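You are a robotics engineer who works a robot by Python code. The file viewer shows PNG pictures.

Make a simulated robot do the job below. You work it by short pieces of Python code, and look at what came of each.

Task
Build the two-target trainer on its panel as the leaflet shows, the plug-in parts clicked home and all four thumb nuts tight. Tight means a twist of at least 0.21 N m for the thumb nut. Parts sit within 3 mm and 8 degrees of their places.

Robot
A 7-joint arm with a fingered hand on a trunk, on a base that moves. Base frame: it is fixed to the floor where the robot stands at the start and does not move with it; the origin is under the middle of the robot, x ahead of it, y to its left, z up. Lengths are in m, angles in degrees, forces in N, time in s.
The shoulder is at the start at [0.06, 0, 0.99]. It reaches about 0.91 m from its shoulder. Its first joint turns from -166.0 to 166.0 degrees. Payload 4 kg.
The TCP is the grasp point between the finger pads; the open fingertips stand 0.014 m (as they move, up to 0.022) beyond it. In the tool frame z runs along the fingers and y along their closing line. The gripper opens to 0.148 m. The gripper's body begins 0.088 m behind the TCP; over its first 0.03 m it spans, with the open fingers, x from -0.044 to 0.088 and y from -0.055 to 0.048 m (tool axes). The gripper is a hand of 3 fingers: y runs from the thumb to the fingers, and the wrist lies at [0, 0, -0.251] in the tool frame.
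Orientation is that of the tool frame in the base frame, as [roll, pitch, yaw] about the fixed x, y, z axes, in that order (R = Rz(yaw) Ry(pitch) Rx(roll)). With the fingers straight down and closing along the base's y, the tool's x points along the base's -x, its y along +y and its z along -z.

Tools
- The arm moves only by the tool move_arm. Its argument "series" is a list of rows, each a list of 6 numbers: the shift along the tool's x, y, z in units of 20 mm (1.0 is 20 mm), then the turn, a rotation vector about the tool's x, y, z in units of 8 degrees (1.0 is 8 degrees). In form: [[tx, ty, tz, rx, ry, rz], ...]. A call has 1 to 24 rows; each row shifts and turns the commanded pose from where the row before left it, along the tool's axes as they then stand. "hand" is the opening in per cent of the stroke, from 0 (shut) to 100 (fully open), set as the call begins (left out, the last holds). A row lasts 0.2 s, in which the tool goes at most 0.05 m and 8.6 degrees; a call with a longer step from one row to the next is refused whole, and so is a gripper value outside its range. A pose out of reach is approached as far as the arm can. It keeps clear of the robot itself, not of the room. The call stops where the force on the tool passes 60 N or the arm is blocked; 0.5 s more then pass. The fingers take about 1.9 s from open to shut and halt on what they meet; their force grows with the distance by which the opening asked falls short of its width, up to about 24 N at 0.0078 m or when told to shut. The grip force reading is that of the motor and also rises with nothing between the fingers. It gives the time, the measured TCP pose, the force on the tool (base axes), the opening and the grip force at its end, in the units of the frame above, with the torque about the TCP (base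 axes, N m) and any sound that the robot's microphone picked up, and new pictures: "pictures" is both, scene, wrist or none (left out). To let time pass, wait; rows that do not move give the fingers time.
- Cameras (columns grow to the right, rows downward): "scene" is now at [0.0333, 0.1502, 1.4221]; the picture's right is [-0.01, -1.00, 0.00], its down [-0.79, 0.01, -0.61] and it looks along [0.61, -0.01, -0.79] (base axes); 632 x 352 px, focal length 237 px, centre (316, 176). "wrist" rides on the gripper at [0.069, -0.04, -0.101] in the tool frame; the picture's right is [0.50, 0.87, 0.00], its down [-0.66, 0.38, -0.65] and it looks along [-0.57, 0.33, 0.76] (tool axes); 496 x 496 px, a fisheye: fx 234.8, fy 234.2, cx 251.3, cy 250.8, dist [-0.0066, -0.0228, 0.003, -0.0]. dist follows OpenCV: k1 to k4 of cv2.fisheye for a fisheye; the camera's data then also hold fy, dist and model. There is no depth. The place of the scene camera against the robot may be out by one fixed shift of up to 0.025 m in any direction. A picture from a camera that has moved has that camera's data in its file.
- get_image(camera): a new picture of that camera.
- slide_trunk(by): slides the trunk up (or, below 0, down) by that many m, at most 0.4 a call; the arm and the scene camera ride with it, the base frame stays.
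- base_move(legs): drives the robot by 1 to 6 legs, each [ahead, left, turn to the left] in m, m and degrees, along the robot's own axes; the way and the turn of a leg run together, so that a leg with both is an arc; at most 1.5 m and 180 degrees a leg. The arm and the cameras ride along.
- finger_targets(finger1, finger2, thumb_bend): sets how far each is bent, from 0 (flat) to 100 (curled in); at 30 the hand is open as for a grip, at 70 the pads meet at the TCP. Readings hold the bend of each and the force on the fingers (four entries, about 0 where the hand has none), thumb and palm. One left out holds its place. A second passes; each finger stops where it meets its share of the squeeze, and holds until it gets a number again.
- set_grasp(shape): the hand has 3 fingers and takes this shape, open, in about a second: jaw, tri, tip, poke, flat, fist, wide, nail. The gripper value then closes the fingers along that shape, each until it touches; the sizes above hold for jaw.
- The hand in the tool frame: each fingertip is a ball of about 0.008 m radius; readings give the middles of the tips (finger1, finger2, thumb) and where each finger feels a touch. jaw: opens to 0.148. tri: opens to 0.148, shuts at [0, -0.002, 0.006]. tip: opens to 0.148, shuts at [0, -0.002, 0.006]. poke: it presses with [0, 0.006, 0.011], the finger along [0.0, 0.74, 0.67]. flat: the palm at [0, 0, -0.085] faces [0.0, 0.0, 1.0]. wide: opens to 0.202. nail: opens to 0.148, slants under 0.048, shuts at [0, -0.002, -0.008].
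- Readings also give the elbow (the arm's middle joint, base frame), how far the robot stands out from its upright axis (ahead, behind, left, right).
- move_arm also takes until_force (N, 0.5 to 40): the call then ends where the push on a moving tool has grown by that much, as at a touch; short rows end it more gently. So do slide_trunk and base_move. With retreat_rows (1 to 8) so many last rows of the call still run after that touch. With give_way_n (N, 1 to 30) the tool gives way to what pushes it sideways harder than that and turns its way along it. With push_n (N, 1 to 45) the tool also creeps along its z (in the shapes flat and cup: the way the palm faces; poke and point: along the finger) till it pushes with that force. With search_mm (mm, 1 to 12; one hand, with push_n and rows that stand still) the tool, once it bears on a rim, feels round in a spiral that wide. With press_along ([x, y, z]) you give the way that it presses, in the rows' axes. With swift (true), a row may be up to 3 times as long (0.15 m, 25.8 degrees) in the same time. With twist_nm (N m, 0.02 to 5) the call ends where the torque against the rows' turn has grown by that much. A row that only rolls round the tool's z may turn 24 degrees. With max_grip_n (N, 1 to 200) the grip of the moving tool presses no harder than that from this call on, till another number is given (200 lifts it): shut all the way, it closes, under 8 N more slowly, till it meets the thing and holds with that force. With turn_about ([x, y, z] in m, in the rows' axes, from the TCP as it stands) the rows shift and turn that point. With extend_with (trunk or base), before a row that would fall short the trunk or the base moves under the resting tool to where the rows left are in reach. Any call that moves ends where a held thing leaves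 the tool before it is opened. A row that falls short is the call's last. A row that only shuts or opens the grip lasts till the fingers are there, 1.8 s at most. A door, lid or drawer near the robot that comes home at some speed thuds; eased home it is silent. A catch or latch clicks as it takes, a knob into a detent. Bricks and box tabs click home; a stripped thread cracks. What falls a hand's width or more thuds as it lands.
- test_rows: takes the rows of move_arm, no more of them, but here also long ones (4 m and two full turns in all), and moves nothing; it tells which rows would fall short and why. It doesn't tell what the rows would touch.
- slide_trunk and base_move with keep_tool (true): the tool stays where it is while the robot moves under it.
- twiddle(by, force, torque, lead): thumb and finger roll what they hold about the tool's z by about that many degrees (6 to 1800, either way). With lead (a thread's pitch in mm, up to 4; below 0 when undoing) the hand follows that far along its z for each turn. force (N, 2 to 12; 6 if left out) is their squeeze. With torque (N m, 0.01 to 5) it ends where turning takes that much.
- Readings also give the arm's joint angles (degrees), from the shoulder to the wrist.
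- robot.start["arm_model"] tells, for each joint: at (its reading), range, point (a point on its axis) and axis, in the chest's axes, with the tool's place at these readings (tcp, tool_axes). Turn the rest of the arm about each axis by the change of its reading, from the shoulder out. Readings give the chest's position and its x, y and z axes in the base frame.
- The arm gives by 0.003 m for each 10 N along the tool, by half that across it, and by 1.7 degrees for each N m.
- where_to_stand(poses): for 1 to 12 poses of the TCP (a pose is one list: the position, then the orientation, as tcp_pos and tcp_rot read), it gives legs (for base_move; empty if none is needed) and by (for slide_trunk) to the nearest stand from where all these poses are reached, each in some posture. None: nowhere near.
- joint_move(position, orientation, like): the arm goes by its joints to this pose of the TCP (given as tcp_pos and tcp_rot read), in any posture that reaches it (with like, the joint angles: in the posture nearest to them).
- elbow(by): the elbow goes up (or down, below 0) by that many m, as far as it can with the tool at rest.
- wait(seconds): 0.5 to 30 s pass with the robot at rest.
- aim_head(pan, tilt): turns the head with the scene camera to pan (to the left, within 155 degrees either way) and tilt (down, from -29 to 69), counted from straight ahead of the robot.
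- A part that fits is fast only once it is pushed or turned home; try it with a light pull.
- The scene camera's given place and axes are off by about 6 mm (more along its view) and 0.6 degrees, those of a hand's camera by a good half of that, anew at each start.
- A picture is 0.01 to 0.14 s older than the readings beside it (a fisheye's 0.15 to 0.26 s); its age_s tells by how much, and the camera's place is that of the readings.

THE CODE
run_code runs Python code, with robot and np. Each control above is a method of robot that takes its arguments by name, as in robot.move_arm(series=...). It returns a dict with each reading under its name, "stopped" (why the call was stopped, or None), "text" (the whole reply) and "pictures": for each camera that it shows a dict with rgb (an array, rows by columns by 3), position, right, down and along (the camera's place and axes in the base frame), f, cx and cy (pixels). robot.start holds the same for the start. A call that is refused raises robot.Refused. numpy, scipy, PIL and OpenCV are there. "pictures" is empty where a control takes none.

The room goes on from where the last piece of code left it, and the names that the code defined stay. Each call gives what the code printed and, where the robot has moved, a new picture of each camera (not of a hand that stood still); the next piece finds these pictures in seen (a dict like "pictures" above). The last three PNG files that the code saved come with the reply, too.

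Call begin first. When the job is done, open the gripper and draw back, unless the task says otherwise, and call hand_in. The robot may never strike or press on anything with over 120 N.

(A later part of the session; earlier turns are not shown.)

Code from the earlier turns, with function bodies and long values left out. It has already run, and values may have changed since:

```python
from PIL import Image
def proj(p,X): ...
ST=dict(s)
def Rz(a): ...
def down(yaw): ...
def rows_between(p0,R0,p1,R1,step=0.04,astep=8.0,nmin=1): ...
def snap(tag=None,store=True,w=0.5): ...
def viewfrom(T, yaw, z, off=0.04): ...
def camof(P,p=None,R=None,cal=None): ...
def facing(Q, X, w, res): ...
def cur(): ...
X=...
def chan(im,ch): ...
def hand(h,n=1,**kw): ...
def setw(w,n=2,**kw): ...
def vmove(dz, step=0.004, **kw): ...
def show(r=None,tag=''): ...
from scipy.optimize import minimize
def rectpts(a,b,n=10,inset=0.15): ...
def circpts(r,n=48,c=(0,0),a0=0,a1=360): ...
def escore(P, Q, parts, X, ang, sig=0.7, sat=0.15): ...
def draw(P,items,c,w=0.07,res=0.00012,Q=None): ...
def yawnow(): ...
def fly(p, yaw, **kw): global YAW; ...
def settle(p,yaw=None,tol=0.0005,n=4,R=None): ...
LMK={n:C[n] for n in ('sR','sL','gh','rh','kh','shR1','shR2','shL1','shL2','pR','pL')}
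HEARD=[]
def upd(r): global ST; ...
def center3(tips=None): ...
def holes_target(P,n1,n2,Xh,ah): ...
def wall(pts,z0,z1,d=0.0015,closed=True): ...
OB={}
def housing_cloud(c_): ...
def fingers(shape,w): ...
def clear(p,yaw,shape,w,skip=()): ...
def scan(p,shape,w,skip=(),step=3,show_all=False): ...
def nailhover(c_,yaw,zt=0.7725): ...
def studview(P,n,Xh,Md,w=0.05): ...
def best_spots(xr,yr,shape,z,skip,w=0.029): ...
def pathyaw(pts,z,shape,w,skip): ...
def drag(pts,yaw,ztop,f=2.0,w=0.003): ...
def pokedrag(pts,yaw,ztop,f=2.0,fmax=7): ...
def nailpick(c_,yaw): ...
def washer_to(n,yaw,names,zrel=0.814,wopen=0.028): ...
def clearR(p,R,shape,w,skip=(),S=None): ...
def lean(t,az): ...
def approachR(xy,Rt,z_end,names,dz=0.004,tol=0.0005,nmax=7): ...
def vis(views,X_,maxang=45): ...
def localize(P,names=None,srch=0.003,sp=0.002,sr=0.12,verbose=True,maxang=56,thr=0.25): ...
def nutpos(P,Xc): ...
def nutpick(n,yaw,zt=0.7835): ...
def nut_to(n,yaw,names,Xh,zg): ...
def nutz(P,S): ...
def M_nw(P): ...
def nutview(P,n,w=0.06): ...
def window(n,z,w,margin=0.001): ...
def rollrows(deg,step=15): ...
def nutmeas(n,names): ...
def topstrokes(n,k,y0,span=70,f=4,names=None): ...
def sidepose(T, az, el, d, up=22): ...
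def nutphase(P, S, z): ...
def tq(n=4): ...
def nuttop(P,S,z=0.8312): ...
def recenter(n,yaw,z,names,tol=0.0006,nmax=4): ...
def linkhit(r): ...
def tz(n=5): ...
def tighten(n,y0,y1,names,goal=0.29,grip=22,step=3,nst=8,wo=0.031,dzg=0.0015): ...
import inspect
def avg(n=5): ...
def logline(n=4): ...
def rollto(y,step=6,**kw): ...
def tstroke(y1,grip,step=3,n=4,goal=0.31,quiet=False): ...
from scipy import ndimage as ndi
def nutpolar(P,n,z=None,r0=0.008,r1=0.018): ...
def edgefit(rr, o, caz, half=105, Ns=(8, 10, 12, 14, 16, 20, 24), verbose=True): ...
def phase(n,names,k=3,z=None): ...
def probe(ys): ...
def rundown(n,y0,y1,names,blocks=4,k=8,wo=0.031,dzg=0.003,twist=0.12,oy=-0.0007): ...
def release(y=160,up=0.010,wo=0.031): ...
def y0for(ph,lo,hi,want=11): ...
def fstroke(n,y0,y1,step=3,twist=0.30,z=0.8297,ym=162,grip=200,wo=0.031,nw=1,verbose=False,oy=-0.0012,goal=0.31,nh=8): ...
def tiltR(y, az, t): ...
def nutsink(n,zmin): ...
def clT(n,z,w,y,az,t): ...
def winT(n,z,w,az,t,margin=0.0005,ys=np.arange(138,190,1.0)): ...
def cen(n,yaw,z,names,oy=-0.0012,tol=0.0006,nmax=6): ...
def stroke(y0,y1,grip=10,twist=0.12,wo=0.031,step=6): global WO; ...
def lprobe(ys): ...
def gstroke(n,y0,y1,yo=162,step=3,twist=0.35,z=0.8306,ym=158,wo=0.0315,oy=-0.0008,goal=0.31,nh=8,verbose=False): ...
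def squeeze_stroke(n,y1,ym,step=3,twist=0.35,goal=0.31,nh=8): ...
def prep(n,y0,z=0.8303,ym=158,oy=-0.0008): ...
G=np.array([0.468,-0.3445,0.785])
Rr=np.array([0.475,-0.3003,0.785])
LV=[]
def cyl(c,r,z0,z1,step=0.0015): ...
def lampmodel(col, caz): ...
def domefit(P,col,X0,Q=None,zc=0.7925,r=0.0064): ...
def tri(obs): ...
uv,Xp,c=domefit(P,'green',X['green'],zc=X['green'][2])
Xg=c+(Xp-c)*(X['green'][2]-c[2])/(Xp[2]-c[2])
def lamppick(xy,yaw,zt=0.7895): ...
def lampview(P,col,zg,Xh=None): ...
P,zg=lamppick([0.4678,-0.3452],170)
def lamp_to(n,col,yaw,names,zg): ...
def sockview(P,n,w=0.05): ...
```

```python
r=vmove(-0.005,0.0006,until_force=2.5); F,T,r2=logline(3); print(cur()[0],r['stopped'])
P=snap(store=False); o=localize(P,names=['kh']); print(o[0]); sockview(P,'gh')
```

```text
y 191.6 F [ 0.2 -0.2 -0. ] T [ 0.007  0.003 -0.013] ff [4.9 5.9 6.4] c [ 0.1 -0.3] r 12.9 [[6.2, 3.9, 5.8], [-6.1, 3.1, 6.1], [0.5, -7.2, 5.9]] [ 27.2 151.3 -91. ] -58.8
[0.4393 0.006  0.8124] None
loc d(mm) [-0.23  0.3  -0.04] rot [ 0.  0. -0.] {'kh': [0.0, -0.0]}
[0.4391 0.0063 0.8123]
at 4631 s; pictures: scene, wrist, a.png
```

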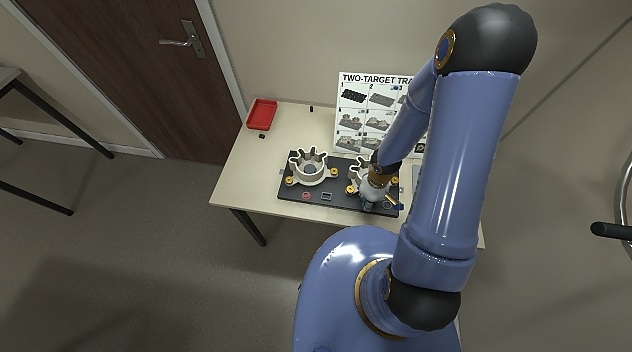

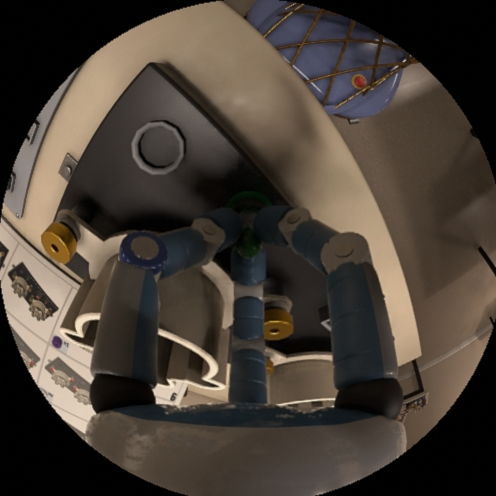

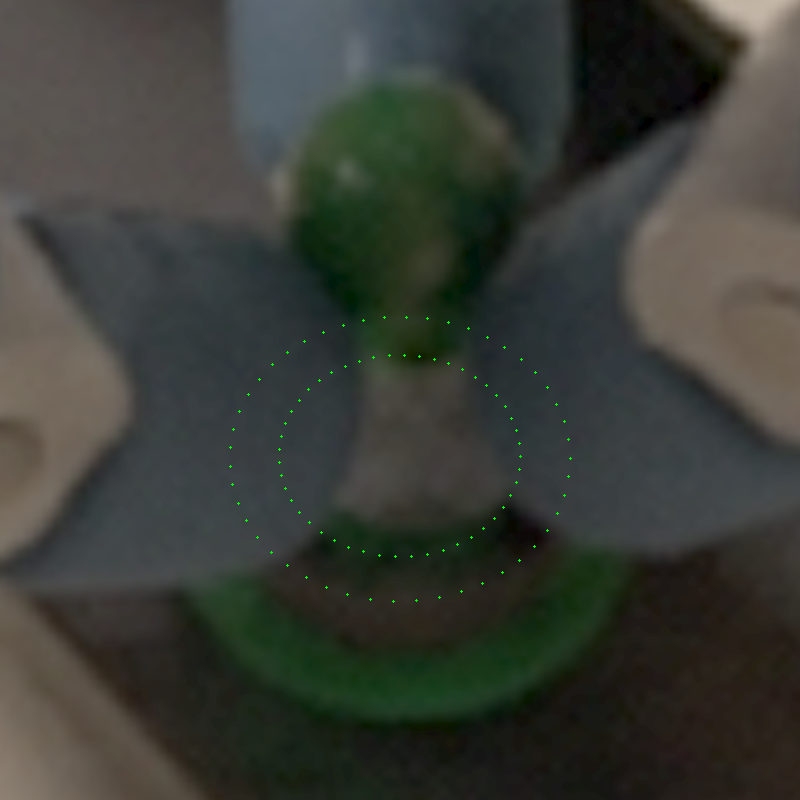

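```python
p0,R0=cur(); upd(robot.move_arm(series=rows_between(p0,R0,p0+[-0.001,0.0001,-0.0005],R0,0.001))); logline(3)
n0=len(HEARD)
for k in range(8):
    r=vmove(-0.001,0.0005,until_force=3); F,T,r2=logline(3); print('   z',cur()[0],r['stopped'] is not None)
    if F[2]>2 or np.linalg.norm(F[:2])>3 or len(HEARD)>n0 or cur()[0][2]<0.8045: break
P=snap(store=False); o=localize(P,names=['kh']); print(o[0]); sockview(P,'gh')
```

```text
y 191.6 F [-0.8 -0.4 -0.4] T [0.01  0.013 0.003] ff [4.9 6.  6.4] c [-0.  -0.4] r 12.8 [[6.3, 2.8, 6.5], [-5.1, 2.1, 6.0], [-0.7, -7.2, 5.2]] [ 28.  150.7 -90.3] -58.7
y 191.6 F [-0.4  0.2 -0.3] T [ 0.013 -0.007 -0.01 ] ff [5.1 6.2 6.5] c [-0.3 -0.5] r 12.7 [[6.2, 2.9, 5.7], [-6.5, 3.1, 6.4], [0.4, -6.1, 5.7]] [ 29.6 149.4 -89.1] -58.6
   z [0.4387 0.006  0.8109] False
y 191.6 F [-0.  -0.   0.1] T [ 0.013 -0.007 -0.007] ff [5.1 6.2 6.4] c [-0.3  0.4] r 12.2 [[5.9, 2.6, 6.3], [-5.7, 3.4, 6.4], [0.3, -6.4, 5.9]] [ 25.7 153.2 -88.1] -58.5
   z [0.438  0.0056 0.8098] False
y 191.6 F [-0.1 -0.4 -0.2] T [0.01  0.007 0.013] ff [5.1 6.2 6.4] c [-0.3  0.4] r 12.2 [[6.5, 3.0, 6.4], [-6.9, 3.1, 5.2], [0.7, -7.1, 6.3]] [ 25.7 153.2 -88.1] -58.5
   z [0.438  0.0051 0.8097] False
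y 191.6 F [ 0.2  0.5 -0.3] T [0.017 0.007 0.013] ff [4.7 6.8 6.3] c [-0.1  0.5] r 12.3 [[6.7, 3.3, 5.9], [-6.3, 3.0, 6.3], [-0.3, -6.4, 5.4]] [ 21.6 154.3 -89.2] -58.4
   z [0.4381 0.0054 0.8085] False
y 191.6 F [ 0.1  0.1 -0.2] T [-0.007 -0.007 -0.01 ] ff [5.2 6.3 6.4] c [-0.1  0.5] r 12.3 [[6.5, 2.9, 5.9], [-6.0, 2.4, 5.8], [-0.1, -6.7, 6.4]] [ 21.6 154.3 -89.2] -58.2
   z [0.4371 0.0053 0.8073] False
   HEARD snap at 4641.6
y 191.6 F [-0.  -0.8 -0.1] T [0.013 0.017 0.003] ff [5.9 6.5 6.7] c [-0.1 -0.6] r 12.8 [[5.7, 3.3, 5.1], [-5.9, 3.0, 5.4], [-0.6, -6.8, 4.6]] [ 26.2 149.7 -88.6] -58.2
   z [0.4382 0.0055 0.8061] False
loc d(mm) [-0.54  0.37 -0.08] rot [ 0.  0. -0.] {'kh': [0.0, -0.0]}
[0.4379 0.006  0.806 ]
at 4643 s; pictures: scene, wrist, a.png
```

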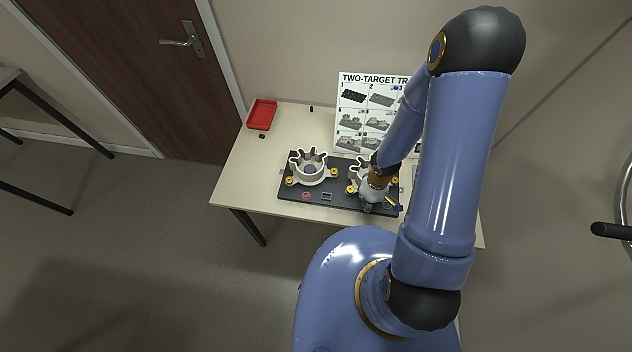

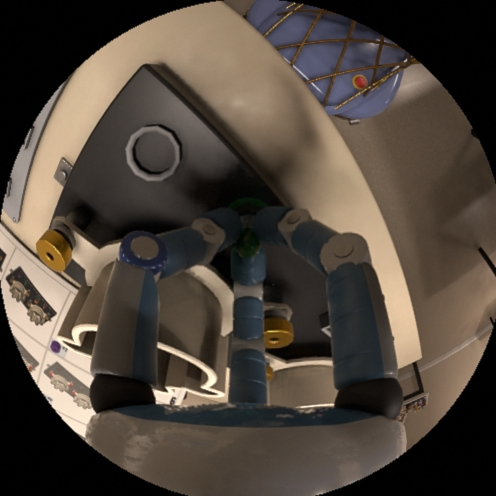

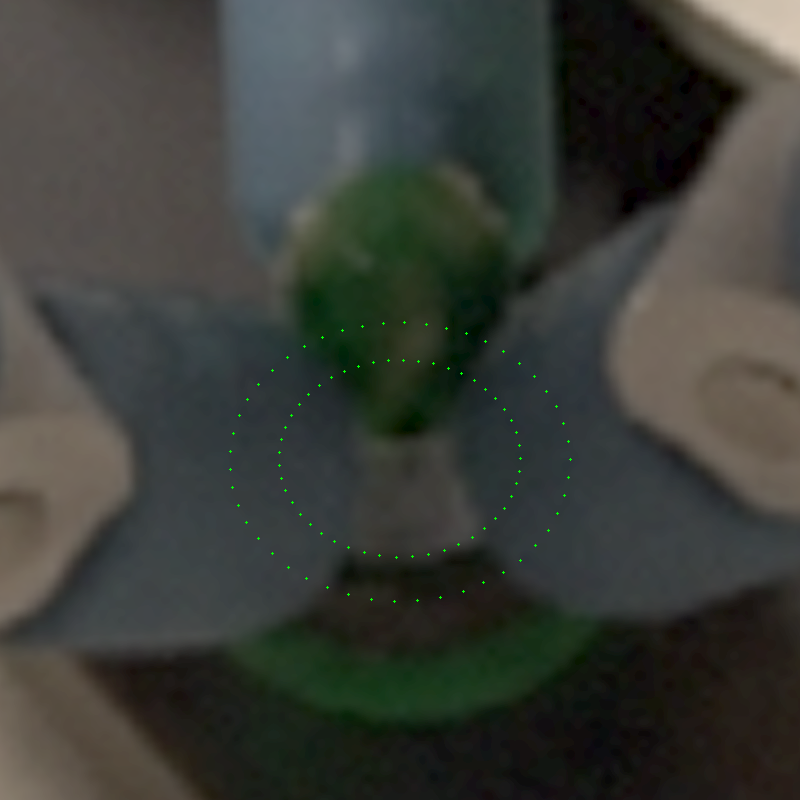

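```python
def seatcheck(fpress=3.5,fpull=1.5):
    for k in range(5):
        r=vmove(-0.0006,0.0006); F,T,tp,ff,r=avg(3); print('   press',np.round(cur()[0],4),np.round(F,1))
        if F[2]>fpress: break
    for k in range(7):
        r=vmove(0.0006,0.0006); F,T,tp,ff,r=avg(3); print('   pull',np.round(cur()[0],4),np.round(F,1))
        if F[2]<-fpull: break
    for k in range(7):
        r=vmove(-0.0006,0.0006); F,T,tp,ff,r=avg(3); print('   press',np.round(cur()[0],4),np.round(F,1))
        if F[2]>1.5: break
seatcheck()
setw(0.024); show(); vmove(0.035,0.005); P=snap(store=False); localize(P,names=['kh']); sockview(P,'gh',0.07)
```

```text
press [0.4384 0.0057 0.806 ] [-0.2 -0.1 -0.4]
   press [0.4389 0.0054 0.8057] [0.1 1.8 3.7]
   pull [0.4391 0.0056 0.8061] [ 0.  -0.   0.5]
   pull [0.4383 0.0056 0.8061] [-0.3 -0.3 -1.9]
   press [0.4391 0.0056 0.8061] [ 0.5 -0.3  0.3]
   press [0.4387 0.0056 0.8057] [-0.1  0.4  3.8]
 t 4652.3 p [0.438  0.0052 0.8047] rpy [-179.5    0.2 -168.4] F [0.6, -0.5, -0.3] T [-0.04, 0.03, 0.04] w 0.0242 gf 0.1 ff [0.1, 0.1, 0.1, 0.0, 0.1, 0.1] stop None {'mean force': [0.08, 0.01, 1.45]}
loc d(mm) [ 0.01  0.39 -0.01] rot [ 0. -0.  0.] {'kh': [0.0, 0.0]}
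at 4655 s; pictures: scene, wrist, a.png
```

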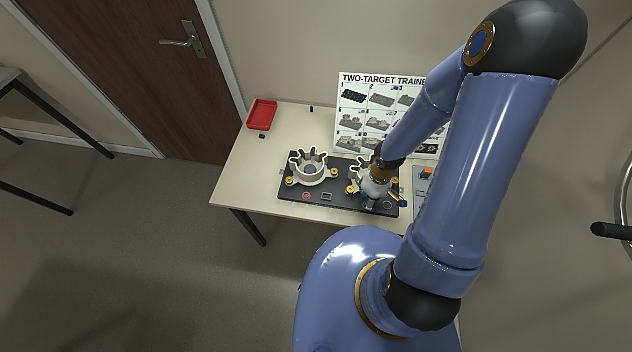

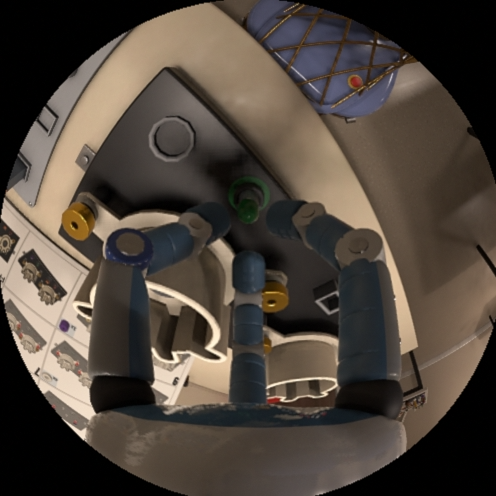

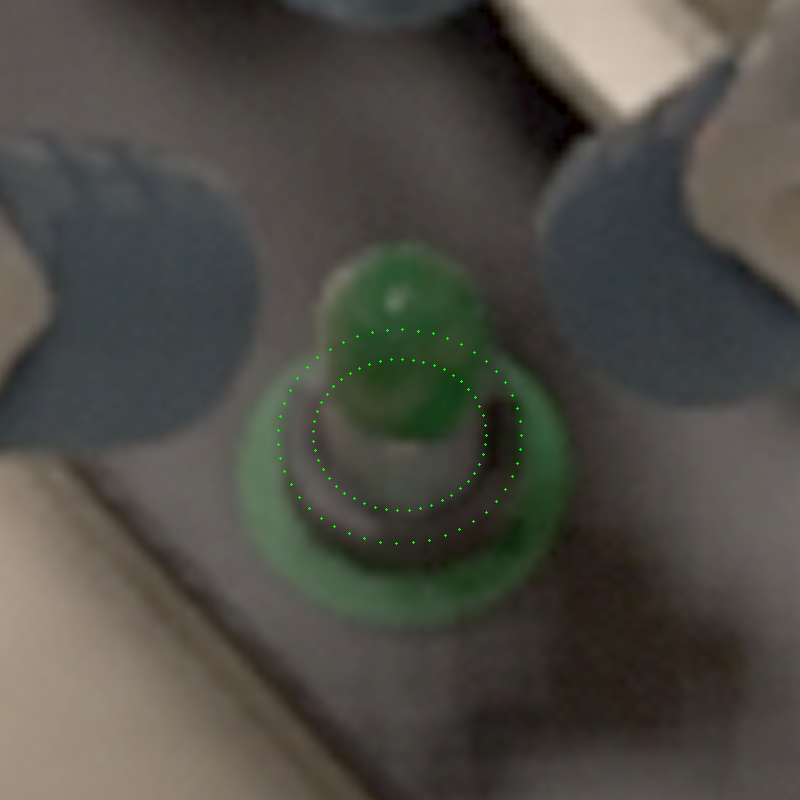

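```python
OB.pop('green',None); OB['Lg']=cyl(LMK['gh']['X'][:2],0.007,0.785,0.816)
YAW=yawnow()%360; vmove(0.90-cur()[0][2],0.02); setw(0.026)
fly([X['red'][0],X['red'][1],0.90],170); fly([X['red'][0],X['red'][1],0.84],170,step=0.015); settle([X['red'][0],X['red'][1],0.826],170)
P=snap(store=False); uv,Xp,c=domefit(P,'red',X['red'],zc=0.7905); Xr=c+(Xp-c)*(0.7905-c[2])/(Xp[2]-c[2]); print(Xr,cur()[0])
Image.fromarray(draw(P,[(lampmodel('red',200),[Xr[0],Xr[1],0.785],0,(0,255,0))],[Xr[0],Xr[1],0.79],0.08,0.0001)).save('b.png')
xy=(Xr[:2]+X['red'][:2])/2
if np.linalg.norm(Xr[:2]-X['red'][:2])<0.003:
    P,zg=lamppick(xy,170)
    Image.fromarray(lampview(P,'red',zg)).save('a.png')
```

```text
[ 0.4742 -0.3012  0.7905] [ 0.4761 -0.3013  0.8266]
 t 4666.6 p [ 0.4751 -0.3013  0.7876] rpy [-179.8   -0.   169.7] F [-0.5, -0.1, -0.4] T [-0.01, 0.03, -0.03] w 0.0265 gf 0.1 ff [0.1, 0.0, 0.0, 0.0, 0.1, 0.1] stop None {}
 t 4668.7 p [ 0.4753 -0.3016  0.7882] rpy [-179.8    0.   169.7] F [-0.2, 0.4, 0.4] T [-0.01, 0.0, -0.01] w 0.0109 gf 7.1 ff [6.1, 6.2, 0.0, 0.0, 6.1, 0.0] stop None {'mean force': [0.23, -0.06, 0.09], 'touch': [[0.0055, 0.0039, 0.006], [-0.0067, 0.0038, 0.0045], [-0.0012, -0.0063, 0.0054]]}
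(array([-0.0007,  0.0004]), np.float64(0.012903907756397687))
 t 4670.4 p [ 0.4758 -0.3006  0.8005] rpy [-179.8    0.   169.7] F [0.3, -0.1, -0.2] T [-0.03, -0.02, 0.02] w 0.0104 gf 7.1 ff [5.6, 5.6, 0.0, 0.0, 6.2, 0.0] stop None {'touch': [[0.0066, 0.0034, 0.0066], [-0.0069, 0.004, 0.0058], [-0.0013, -0.0058, 0.0046]]}
 t 4672.3 p [ 0.4746 -0.3013  0.8287] rpy [-179.8   -0.   169.7] F [0.4, 0.1, -0.7] T [0.01, -0.01, 0.02] w 0.0113 gf 7.3 ff [5.7, 5.9, 0.0, 0.1, 6.2, 0.1] stop None {'mean force': [-0.5, 0.0, -0.35], 'touch': [[0.0048, 0.0037, 0.0063], [-0.0076, 0.0038, 0.0043], [-0.0007, -0.0052, 0.0053]]}
(array([-0.0014, -0.0001]), np.float64(0.012511886879815125))
at 4672 s; pictures: scene, wrist, b.png, a.png
```

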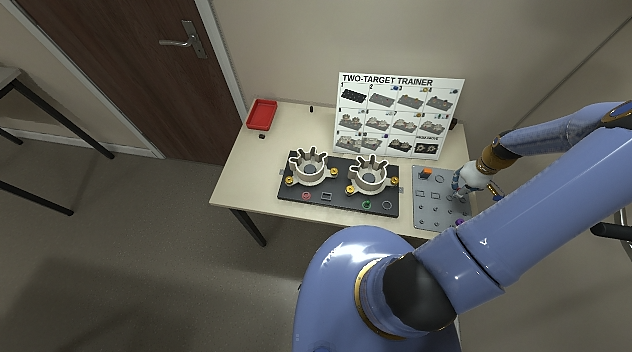

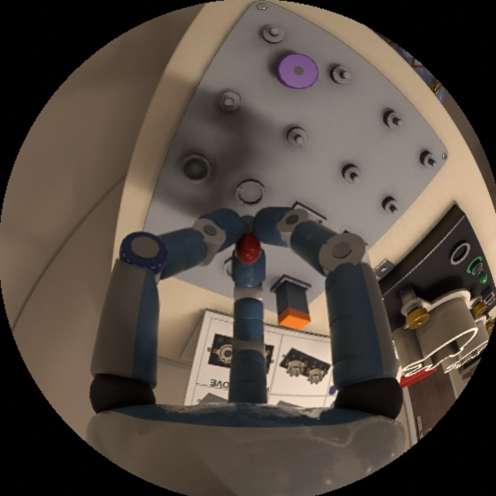

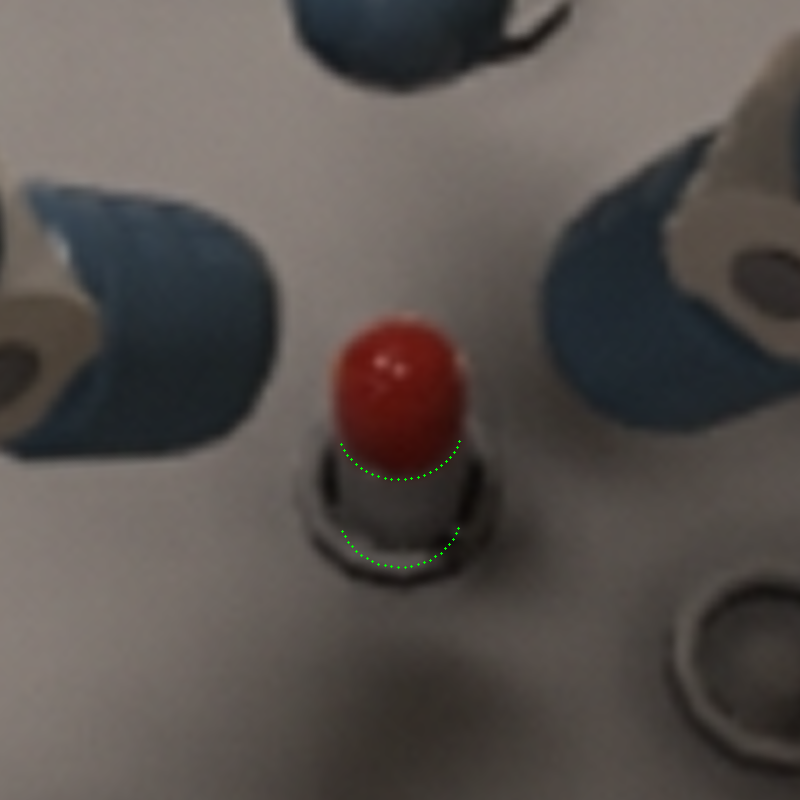

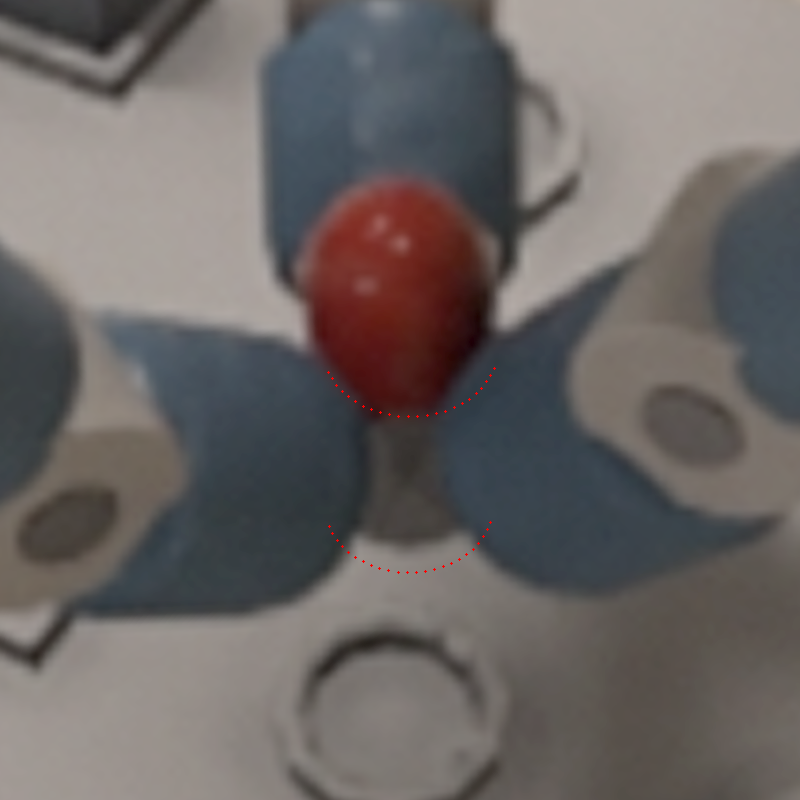

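```python
def lamp_to(n,yaw,names,zg,Xh):
    S=LMK[n]['X']
    vmove(0.91-cur()[0][2],0.02)
    fly([S[0],S[1],0.91],yaw); fly([S[0],S[1],0.845],yaw,step=0.012)
    P=snap(store=False); localize(P,names=names)
    off=Rz(yaw)[:2,:2]@Xh; ztip=S[2]+(zg-0.767)
    P=approachR(S[:2]-off,down(yaw),ztip+0.002,names,tol=0.0004,nmax=10,dz=0.003)
    o=localize(P,names=names); print('pose',o[0],'target',S[:2]-off,'ztip',ztip)
    sockview(P,n); return ztip,S[:2]-off
OB.pop('red',None)
ztip,txy=lamp_to('rh',192,['sw','rh'],zg,np.array([-0.0006,-0.0004]))
def sink(txy,names,zmin,fmax=2.5,dz=0.001):
    n0=len(HEARD)
    for k in range(20):
        P=snap(store=False); o=localize(P,names=names,verbose=False); pm=o[0] if o else cur()[0]; e=np.clip((txy-pm[:2])*0.5,-0.0005,0.0005)
        p0,R0=cur(); r=upd(robot.move_arm(series=rows_between(p0,R0,p0+[e[0],e[1],-dz],R0,0.0005),until_force=3.5)); F,T,tp,ff,r2=avg(3)
        print('   z',np.round(cur()[0],4),'e',np.round((txy-pm[:2])*1000,1),np.round(F,1),np.round(ff[[0,1,4]],1),r['stopped'] is not None)
        if F[2]>fmax or np.linalg.norm(F[:2])>3.5 or len(HEARD)>n0 or cur()[0][2]<zmin: break
    return len(HEARD)>n0
print(sink(txy,['sw'],0.802))
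P=snap(store=False); o=localize(P,names=['sw']); print(o[0]); sockview(P,'rh')
```

```text
loc d(mm) [-0.26 -0.53 -0.01] rot [-0.  0. -0.] {'sw': [-0.0, -0.0]}
  appr [-1.45  2.29] h 31.5 [-0.58, -0.55, 0.39] [3.4 4.5 0.  0.  4.7 0.1]
  appr [-0.85  0.06] h 16.9 [-0.35, 0.05, 0.0] [3.4 4.5 0.  0.  4.7 0. ]
  appr [ 0.15 -0.02] h 9.8 [-0.18, -0.1, 0.12] [3.1 4.3 0.  0.  4.6 0. ]
  appr [ 0.2  -0.23] h 5.9 [0.0, -0.12, -0.36] [3.1 4.2 0.1 0.1 4.5 0. ]
  appr [ 0.46 -0.76] h 2.1 [-0.33, -0.19, -0.28] [3.2 4.3 0.1 0.  4.4 0. ]
  appr [-0.15 -0.09] h 0.4 [0.29, -0.19, -0.27] [3.6 4.  0.1 0.1 4.1 0. ]
loc d(mm) [-0.74 -0.54 -0.06] rot [ 0.  0. -0.] {'sw': [-0.0, -0.0]}
pose [0.4723 0.2174 0.8134] target [0.4722 0.2173] ztip 0.8109912633646696
   z [0.4728 0.2175 0.8129] e [-0.2 -0.1] [ 0.1  0.4 -0.4] [3.4 3.9 4.5] False
   z [0.4725 0.2182 0.8115] e [0.2 0.6] [-0.5  0.   0.1] [3.6 4.1 4.2] False
   z [0.4735 0.2182 0.8108] e [-0.3  0.3] [-0.4 -0.1  0. ] [3.6 4.  4.2] False
   z [0.473  0.2181 0.8104] e [-0.3 -0.1] [-0.6  0.   0.2] [3.7 4.  4.2] False
   z [0.4723 0.2184 0.81  ] e [-0.3 -0.1] [-0.1 -0.6  0.6] [3.7 4.  4.4] False
   z [0.4721 0.2181 0.8092] e [ 1.1 -0.2] [-2.  -0.7  1.6] [6.2 5.5 6.4] False
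   z [0.4728 0.2179 0.8091] e [ 0.5 -0.1] [-1.7 -0.1  1.1] [5.7 5.7 5.8] True
   z [0.4721 0.2178 0.8086] e [ 0.  -0.1] [-2.  -0.6  2.4] [6.4 6.5 6.6] False
   z [0.4726 0.218  0.8088] e [ 0.4 -0.1] [-2.3  0.   3.5] [6.8 6.4 6.8] False
False
loc d(mm) [-0.56 -0.37 -0.05] rot [ 0.  0. -0.] {'sw': [0.0, -0.0]}
[0.4722 0.2174 0.8086]
at 4709 s; pictures: scene, wrist, a.png
```

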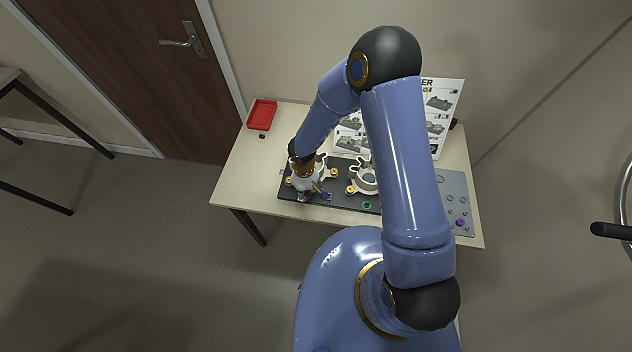

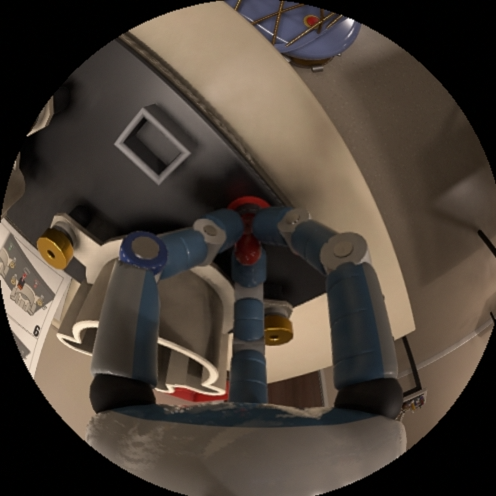

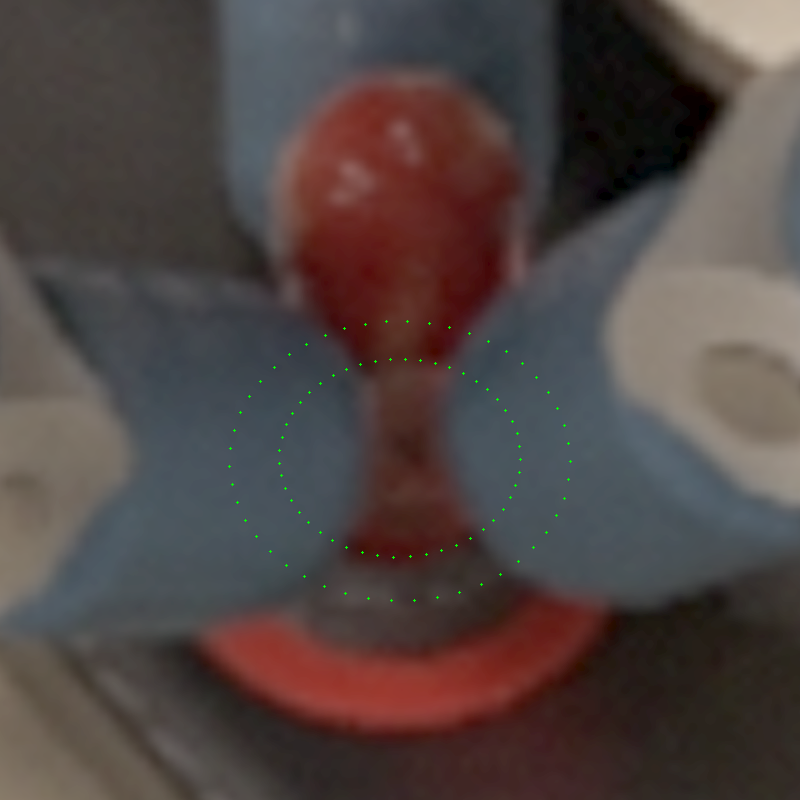

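```python
vmove(0.003,0.001); txy=txy+[-0.0012,-0.0004]
p0,R0=cur(); upd(robot.move_arm(series=rows_between(p0,R0,p0+[-0.0014,-0.0004,0],R0,0.001))); logline(3)
print(sink(txy,['sw'],0.802))
P=snap(store=False); o=localize(P,names=['sw']); print(o[0]); sockview(P,'rh')
```

```text
y 192.0 F [ 0.1 -0.1 -0.2] T [-0.007 -0.007 -0.013] ff [3.  4.9 4.6] c [-1.1  0.7] r 12.4 [[5.1, 3.2, 5.7], [-8.6, 3.9, 4.9], [-1.2, -6.2, 4.8]] [ 21.4 147.8 -84.1] -33.4
   z [0.4717 0.2172 0.8089] e [-0.2 -0.6] [-0.2 -0.1 -0.1] [2.8 4.7 5. ] False
   z [0.4721 0.217  0.8087] e [-0.2  0.3] [ 0.4 -0.2 -0.3] [3.1 4.5 4.7] False
   z [0.4718 0.2179 0.8069] e [-0.3  0.2] [-0.1 -0.4  0.1] [3.2 4.3 4.9] False
   z [0.4718 0.2179 0.8069] e [-0.3 -0.6] [ 0.3 -0.9 -0.1] [3.3 4.3 4.4] False
   z [0.4712 0.2183 0.8055] e [-0.3 -0.5] [-0.2 -0.8  0.4] [3.3 4.3 4.2] False
   z [0.4712 0.2166 0.8042] e [-0.3 -0.5] [-0.7 -0.2  0.1] [3.7 4.7 4.4] False
   z [0.4712 0.2175 0.804 ] e [0.  0.1] [-0.9 -0.2  2.2] [6.  8.7 6.2] False
   z [0.4711 0.2173 0.8038] e [ 0.1 -0.2] [-0.3  1.1  3.6] [6.7 9.9 5.6] False
False
loc d(mm) [-0.12 -0.35 -0.  ] rot [-0.  0. -0.] {'sw': [-0.0, -0.0]}
[0.4709 0.217  0.8038]
at 4731 s; pictures: scene, wrist, a.png
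```

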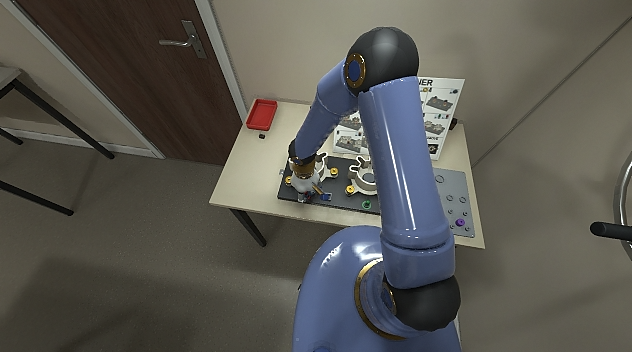

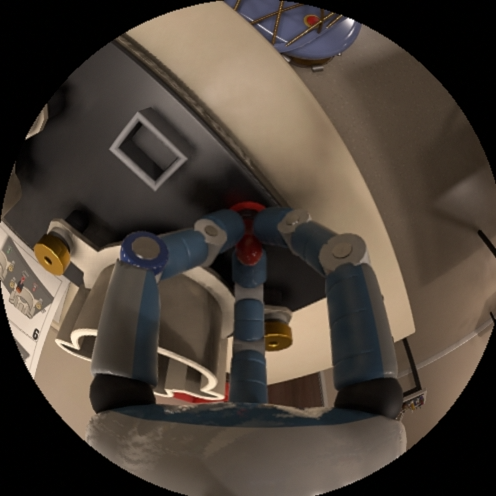

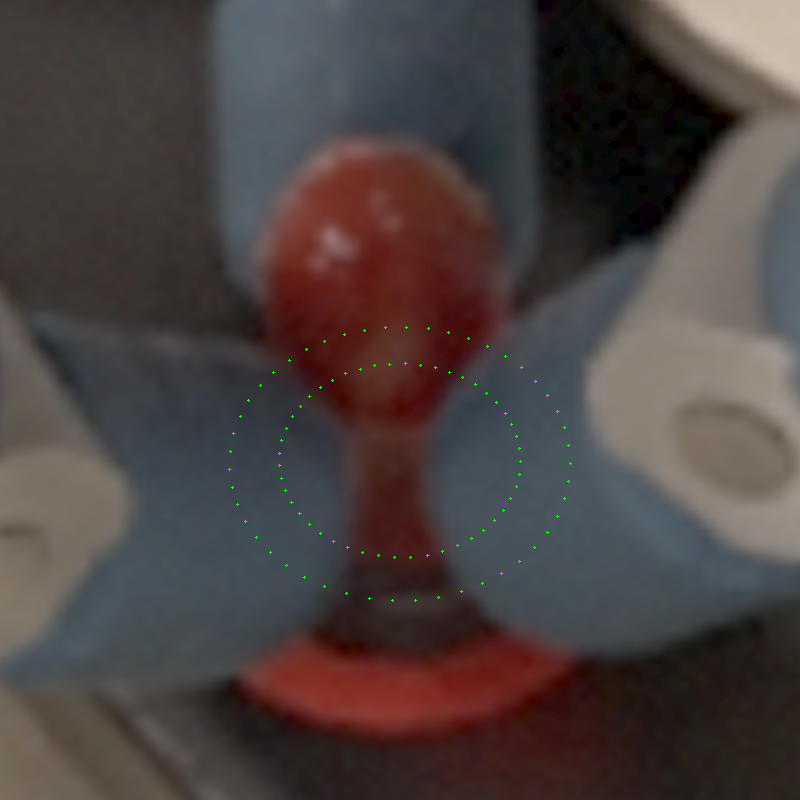

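```python
vmove(0.0007,0.0007); setw(0.020); show(); vmove(0.003,0.001)
S=LMK['rh']['X']; txy=S[:2]-Rz(192)[:2,:2]@[0,0]
P=approachR(txy,down(192),0.8075,['sw'],tol=0.0004,nmax=6,dz=0.001); sockview(P,'rh'); Image.open('a.png').save('b.png')
hand(0,3,max_grip_n=9); logline(3)
print(sink(txy,['sw'],0.8035,fmax=5,dz=0.0006))
P=snap(store=False); o=localize(P,names=['sw']); print(o[0]); sockview(P,'rh')
```

```text
t 4733.1 p [0.4711 0.2164 0.8037] rpy [ 179.9    0.2 -167.9] F [0.4, -0.2, -0.2] T [0.01, -0.01, 0.02] w 0.0195 gf 0.0 ff [0.0, 0.0, 0.0, 0.1, 0.0, 0.1] stop None {'mean force': [-0.22, 0.15, 0.49]}
  appr [1.78 1.4 ] h -1.1 [0.14, 0.06, -0.04] [0.1 0.1 0.1 0.1 0.  0. ]
  appr [0.68 1.36] h -0.5 [-0.01, 0.02, -0.09] [0.  0.  0.  0.  0.  0.1]
  appr [-0.53 -1.31] h -1.0 [-0.17, -0.06, -0.05] [0.1 0.1 0.  0.  0.  0. ]
  appr [ 0.43 -0.43] h -1.3 [0.26, -0.06, 0.03] [0.  0.1 0.  0.  0.  0. ]
  appr [ 0.43 -0.43] h -1.3 [0.26, -0.28, -0.24] [0.  0.1 0.  0.  0.  0.1]
  appr [-0.75  0.41] h -0.4 [-0.24, -0.17, -0.02] [0. 0. 0. 0. 0. 0.]
y 192.0 F [-0.1 -0.1 -0.2] T [ 0.013 -0.017 -0.003] ff [7.3 7.3 7.2] c [0.1 0.8] r 12.3 [[6.6, 3.7, 5.4], [-6.0, 4.4, 5.7], [0.2, -6.3, 5.3]] [ 28.8 153.8 -90.8] -33.6
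   z [0.4742 0.2188 0.8071] e [-0.7  0.4] [ 0.  -0.1  0. ] [7.3 7.3 7.2] False
   HEARD snap at 4745.2
   z [0.4738 0.2177 0.8061] e [-0.6  0.3] [-0.9 -0.9  1.2] [7.8 7.2 8. ] False
True
loc d(mm) [-0.48 -0.35 -0.04] rot [ 0.  0. -0.] {'sw': [-0.0, -0.0]}
[0.4734 0.2174 0.8061]
at 4747 s; pictures: scene, wrist, b.png, a.png
```

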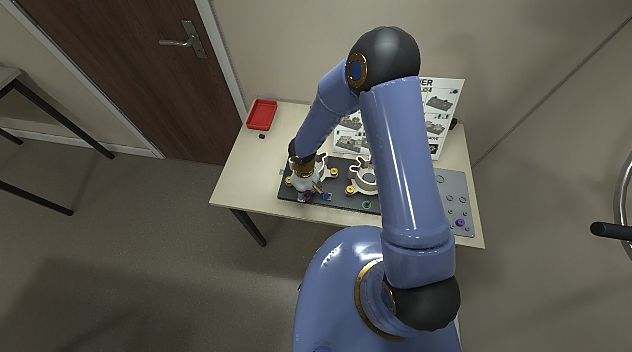

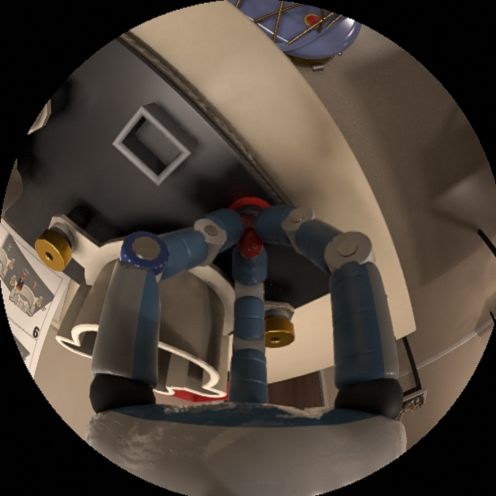

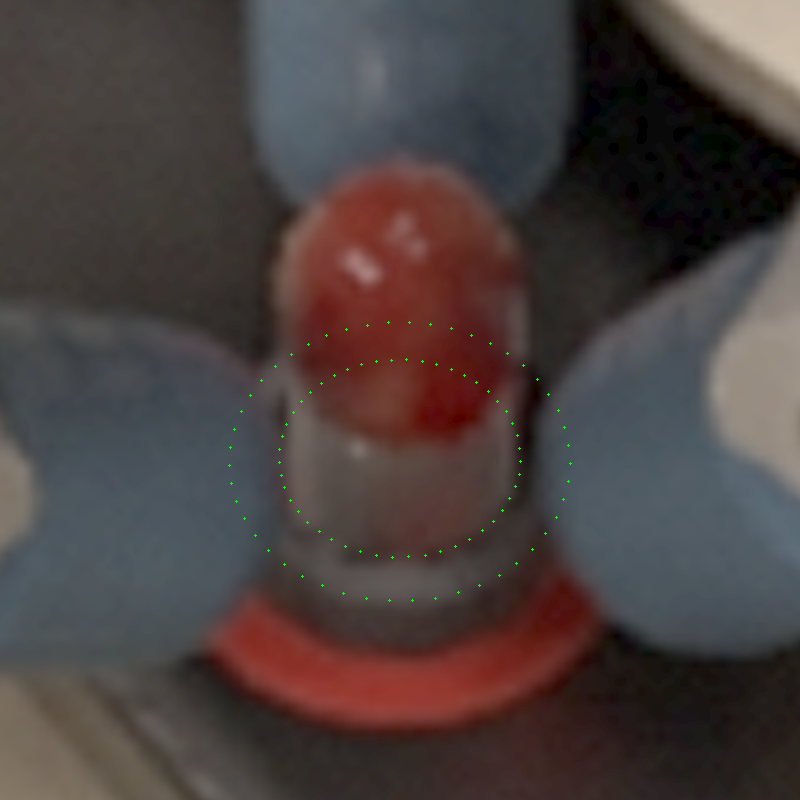

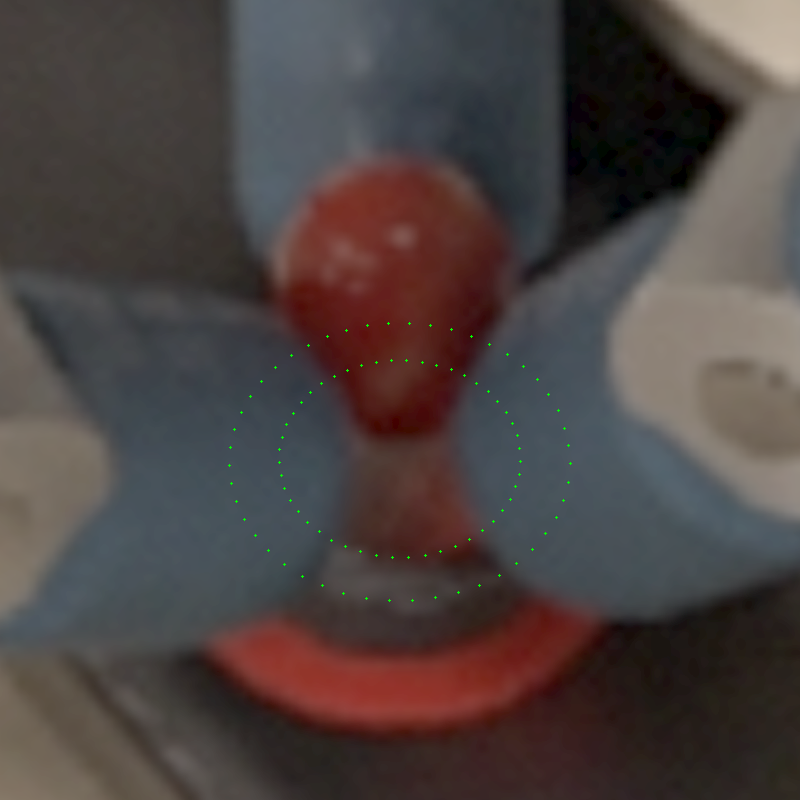

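```python
seatcheck()
setw(0.024); show(); vmove(0.035,0.005); P=snap(store=False); localize(P,names=['sw']); sockview(P,'rh',0.07)
OB['Lr']=cyl(LMK['rh']['X'][:2],0.007,0.785,0.816)
YAW=yawnow()%360; vmove(0.93-cur()[0][2],0.02)
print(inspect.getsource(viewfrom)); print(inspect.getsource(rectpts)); print(LMK['sw']['ang'], [(np.abs(p[0]).max(0),p[2:]) for p in LMK['sw']['parts']])
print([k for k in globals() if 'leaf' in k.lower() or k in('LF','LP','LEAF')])
fly([0.54,-0.10,0.93],150); P=snap(store=False)
```

```text
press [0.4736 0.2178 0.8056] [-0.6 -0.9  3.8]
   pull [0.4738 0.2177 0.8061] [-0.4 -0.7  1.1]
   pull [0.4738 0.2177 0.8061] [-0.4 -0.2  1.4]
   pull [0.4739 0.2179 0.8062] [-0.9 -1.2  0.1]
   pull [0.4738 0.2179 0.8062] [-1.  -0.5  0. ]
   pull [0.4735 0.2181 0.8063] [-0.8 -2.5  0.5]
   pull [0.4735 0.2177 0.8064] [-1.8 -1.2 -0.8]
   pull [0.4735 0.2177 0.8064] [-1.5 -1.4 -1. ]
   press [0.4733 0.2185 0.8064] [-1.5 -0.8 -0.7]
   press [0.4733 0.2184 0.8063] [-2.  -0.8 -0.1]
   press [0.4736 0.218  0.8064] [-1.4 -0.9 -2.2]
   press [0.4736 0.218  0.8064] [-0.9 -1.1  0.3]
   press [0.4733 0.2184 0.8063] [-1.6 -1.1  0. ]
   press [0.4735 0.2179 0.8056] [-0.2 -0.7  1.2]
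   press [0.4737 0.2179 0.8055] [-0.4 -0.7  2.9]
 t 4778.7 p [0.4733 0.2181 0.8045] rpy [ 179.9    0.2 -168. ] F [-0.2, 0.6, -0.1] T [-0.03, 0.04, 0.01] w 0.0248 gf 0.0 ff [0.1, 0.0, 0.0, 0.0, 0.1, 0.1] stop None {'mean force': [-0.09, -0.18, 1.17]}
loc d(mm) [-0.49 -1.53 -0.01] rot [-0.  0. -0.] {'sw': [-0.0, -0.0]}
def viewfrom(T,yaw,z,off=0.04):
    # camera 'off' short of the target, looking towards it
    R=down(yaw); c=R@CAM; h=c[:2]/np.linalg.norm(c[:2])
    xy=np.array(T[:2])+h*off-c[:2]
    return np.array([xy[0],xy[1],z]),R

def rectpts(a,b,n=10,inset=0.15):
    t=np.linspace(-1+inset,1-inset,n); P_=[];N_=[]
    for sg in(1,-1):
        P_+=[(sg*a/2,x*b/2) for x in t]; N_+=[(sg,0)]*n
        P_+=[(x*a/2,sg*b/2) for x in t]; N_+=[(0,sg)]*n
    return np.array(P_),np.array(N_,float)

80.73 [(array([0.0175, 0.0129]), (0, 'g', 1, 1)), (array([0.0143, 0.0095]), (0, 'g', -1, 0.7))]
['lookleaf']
at 4785 s; pictures: scene, wrist, a.png
```

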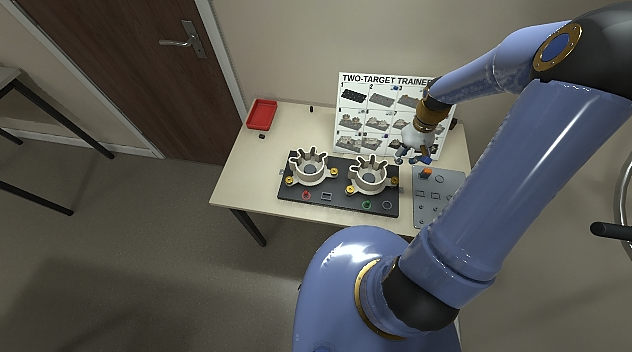

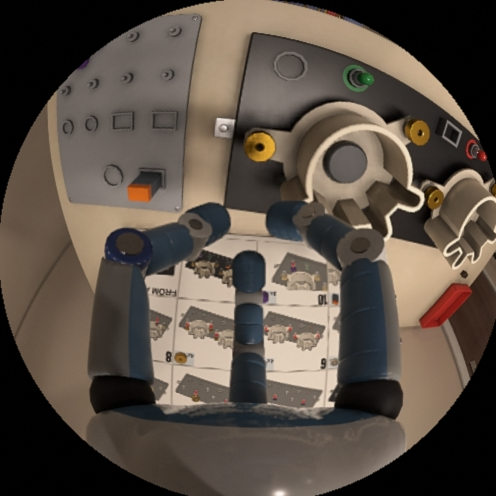

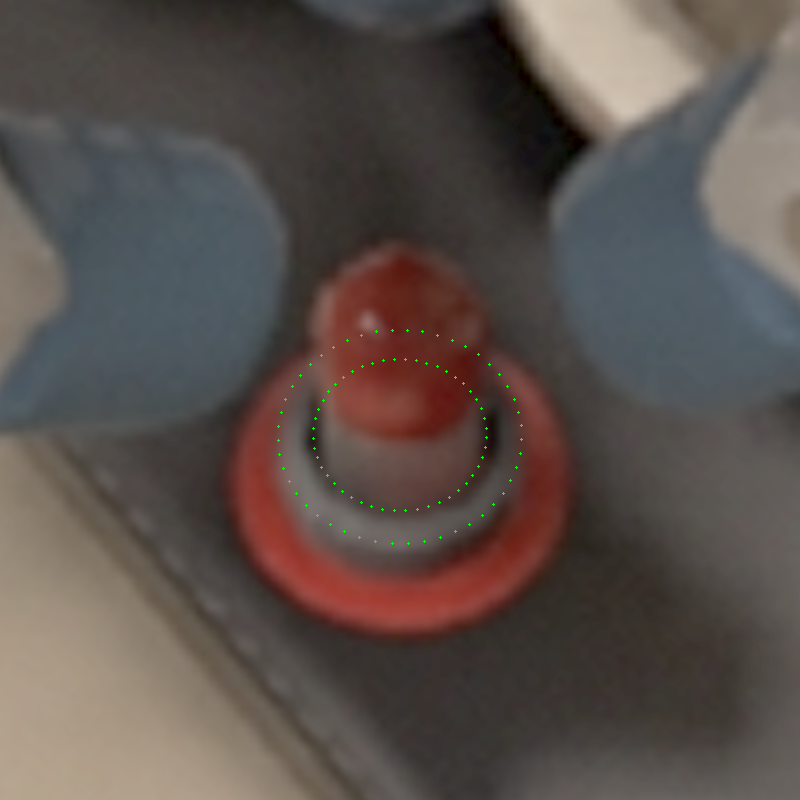

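```python
SWc=np.array([0.5615,-0.2257,0.795]); WV=[]
for y,off in [(150,0.05),(100,0.05),(60,0.05),(200,0.05)]:
    p,R=viewfrom(SWc,y,0.865,off=off); fly([p[0],p[1],0.875],y); fly(p,y); WV.append(snap(store=False)); print(np.round(p,3),np.round(ST['elbow'],2))
Image.fromarray(np.hstack([(255*(facing(camof(P),SWc,0.08,0.0002)[0]/255.)**0.7).astype(np.uint8) for P in WV])).save('a.png')
```

```text
[ 0.591 -0.226  0.865] [ 0.36 -0.16  1.33]
[ 0.581 -0.248  0.865] [ 0.37 -0.14  1.34]
[ 0.562 -0.255  0.865] [ 0.37 -0.13  1.35]
[ 0.581 -0.203  0.865] [ 0.34 -0.18  1.33]
at 4798 s; pictures: scene, wrist, a.png
```

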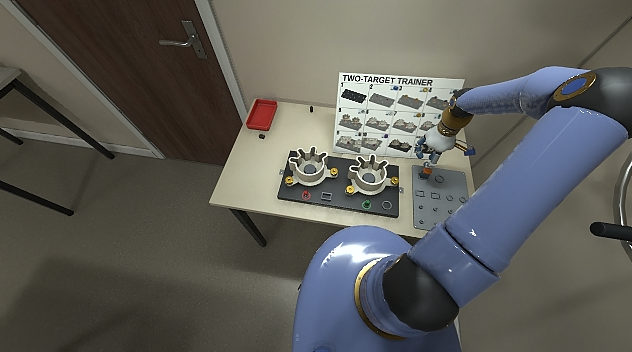

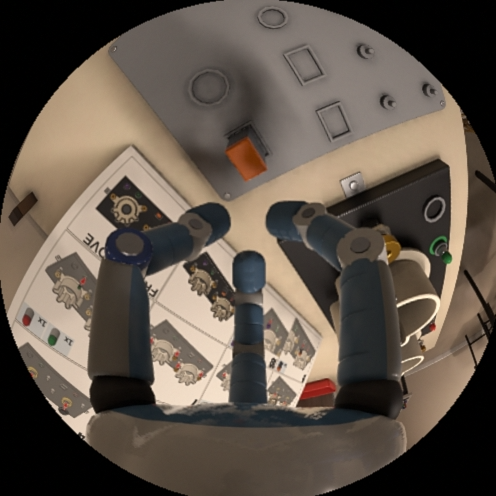

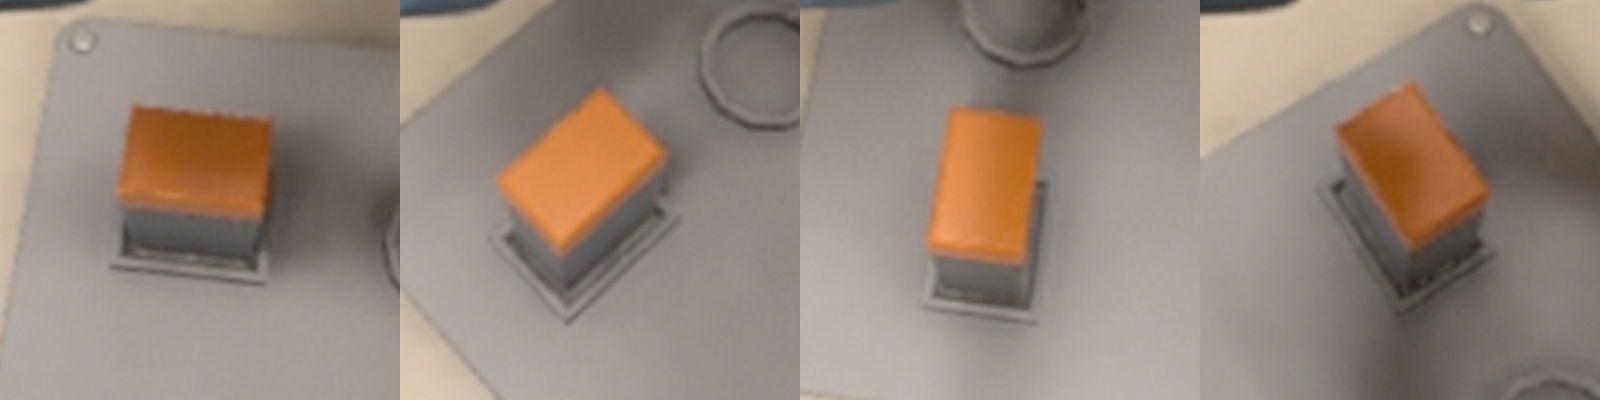

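```python
def swparts(a,b,dz=0): return [(*rectpts(a,b,n=12),dz,'red',1,1)]
# silhouette of the orange cap: far edges at the top plane, near edges at the cap's lower edge
def capscore(P,Q,x,a,b,hcap,ang):
    pts,nr=rectpts(a,b,n=12,inset=0.25); Nw=nr@Rz(ang)[:2,:2].T; Pw=pts@Rz(ang)[:2,:2].T+x[:2]
    near=((Q['position'][:2]-Pw)*Nw).sum(1)>0; parts=[]
    if near.any(): parts.append((pts[near],nr[near],-hcap,'red',1,near.mean()))
    parts.append((pts[~near],nr[~near],0,'red',1,(~near).mean()))
    return escore(P,Q,parts,np.array(x),ang,1.0,sat=0.05)
QS=[camof(P) for P in WV]
def f(v): return -sum(capscore(P,Q,v[:3]/1000,v[3]/1000,v[4]/1000,v[5]/1000,v[6]) for P,Q in zip(WV,QS))
best=None
for z0 in (808,812,816):
    x0=np.array([561.5,-225.7,z0,26,17,8,-96.]); s=minimize(f,x0,method='Nelder-Mead',options=dict(initial_simplex=np.vstack([x0,x0+1.5*np.eye(7)]),maxfev=3000,xatol=0.02,fatol=1e-4)); print(np.round(s.x,2),s.fun)
    if best is None or s.fun<best.fun: best=s
v=best.x; SWT=v[:3]/1000; SWa,SWb,SWh,SWang=v[3]/1000,v[4]/1000,v[5]/1000,v[6]
Image.fromarray(np.hstack([draw(P,[(swparts(SWa,SWb)+swparts(SWa,SWb,-SWh)+swparts(SWa,SWb,0.767-SWT[2]),SWT,SWang,(0,255,0))],SWc,0.06,0.00012) for P in WV])).save('a.png')
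```

```text
[ 564.78 -225.06  810.94   26.82   17.73    4.86  -98.63] -9.915080185207275
[ 564.75 -225.05  810.91   26.87   17.82    4.48  -98.54] -9.916008139320443
[ 564.75 -225.05  810.9    26.88   17.83    4.47  -98.54] -9.916003532410144
at 4798 s; pictures: a.png
```

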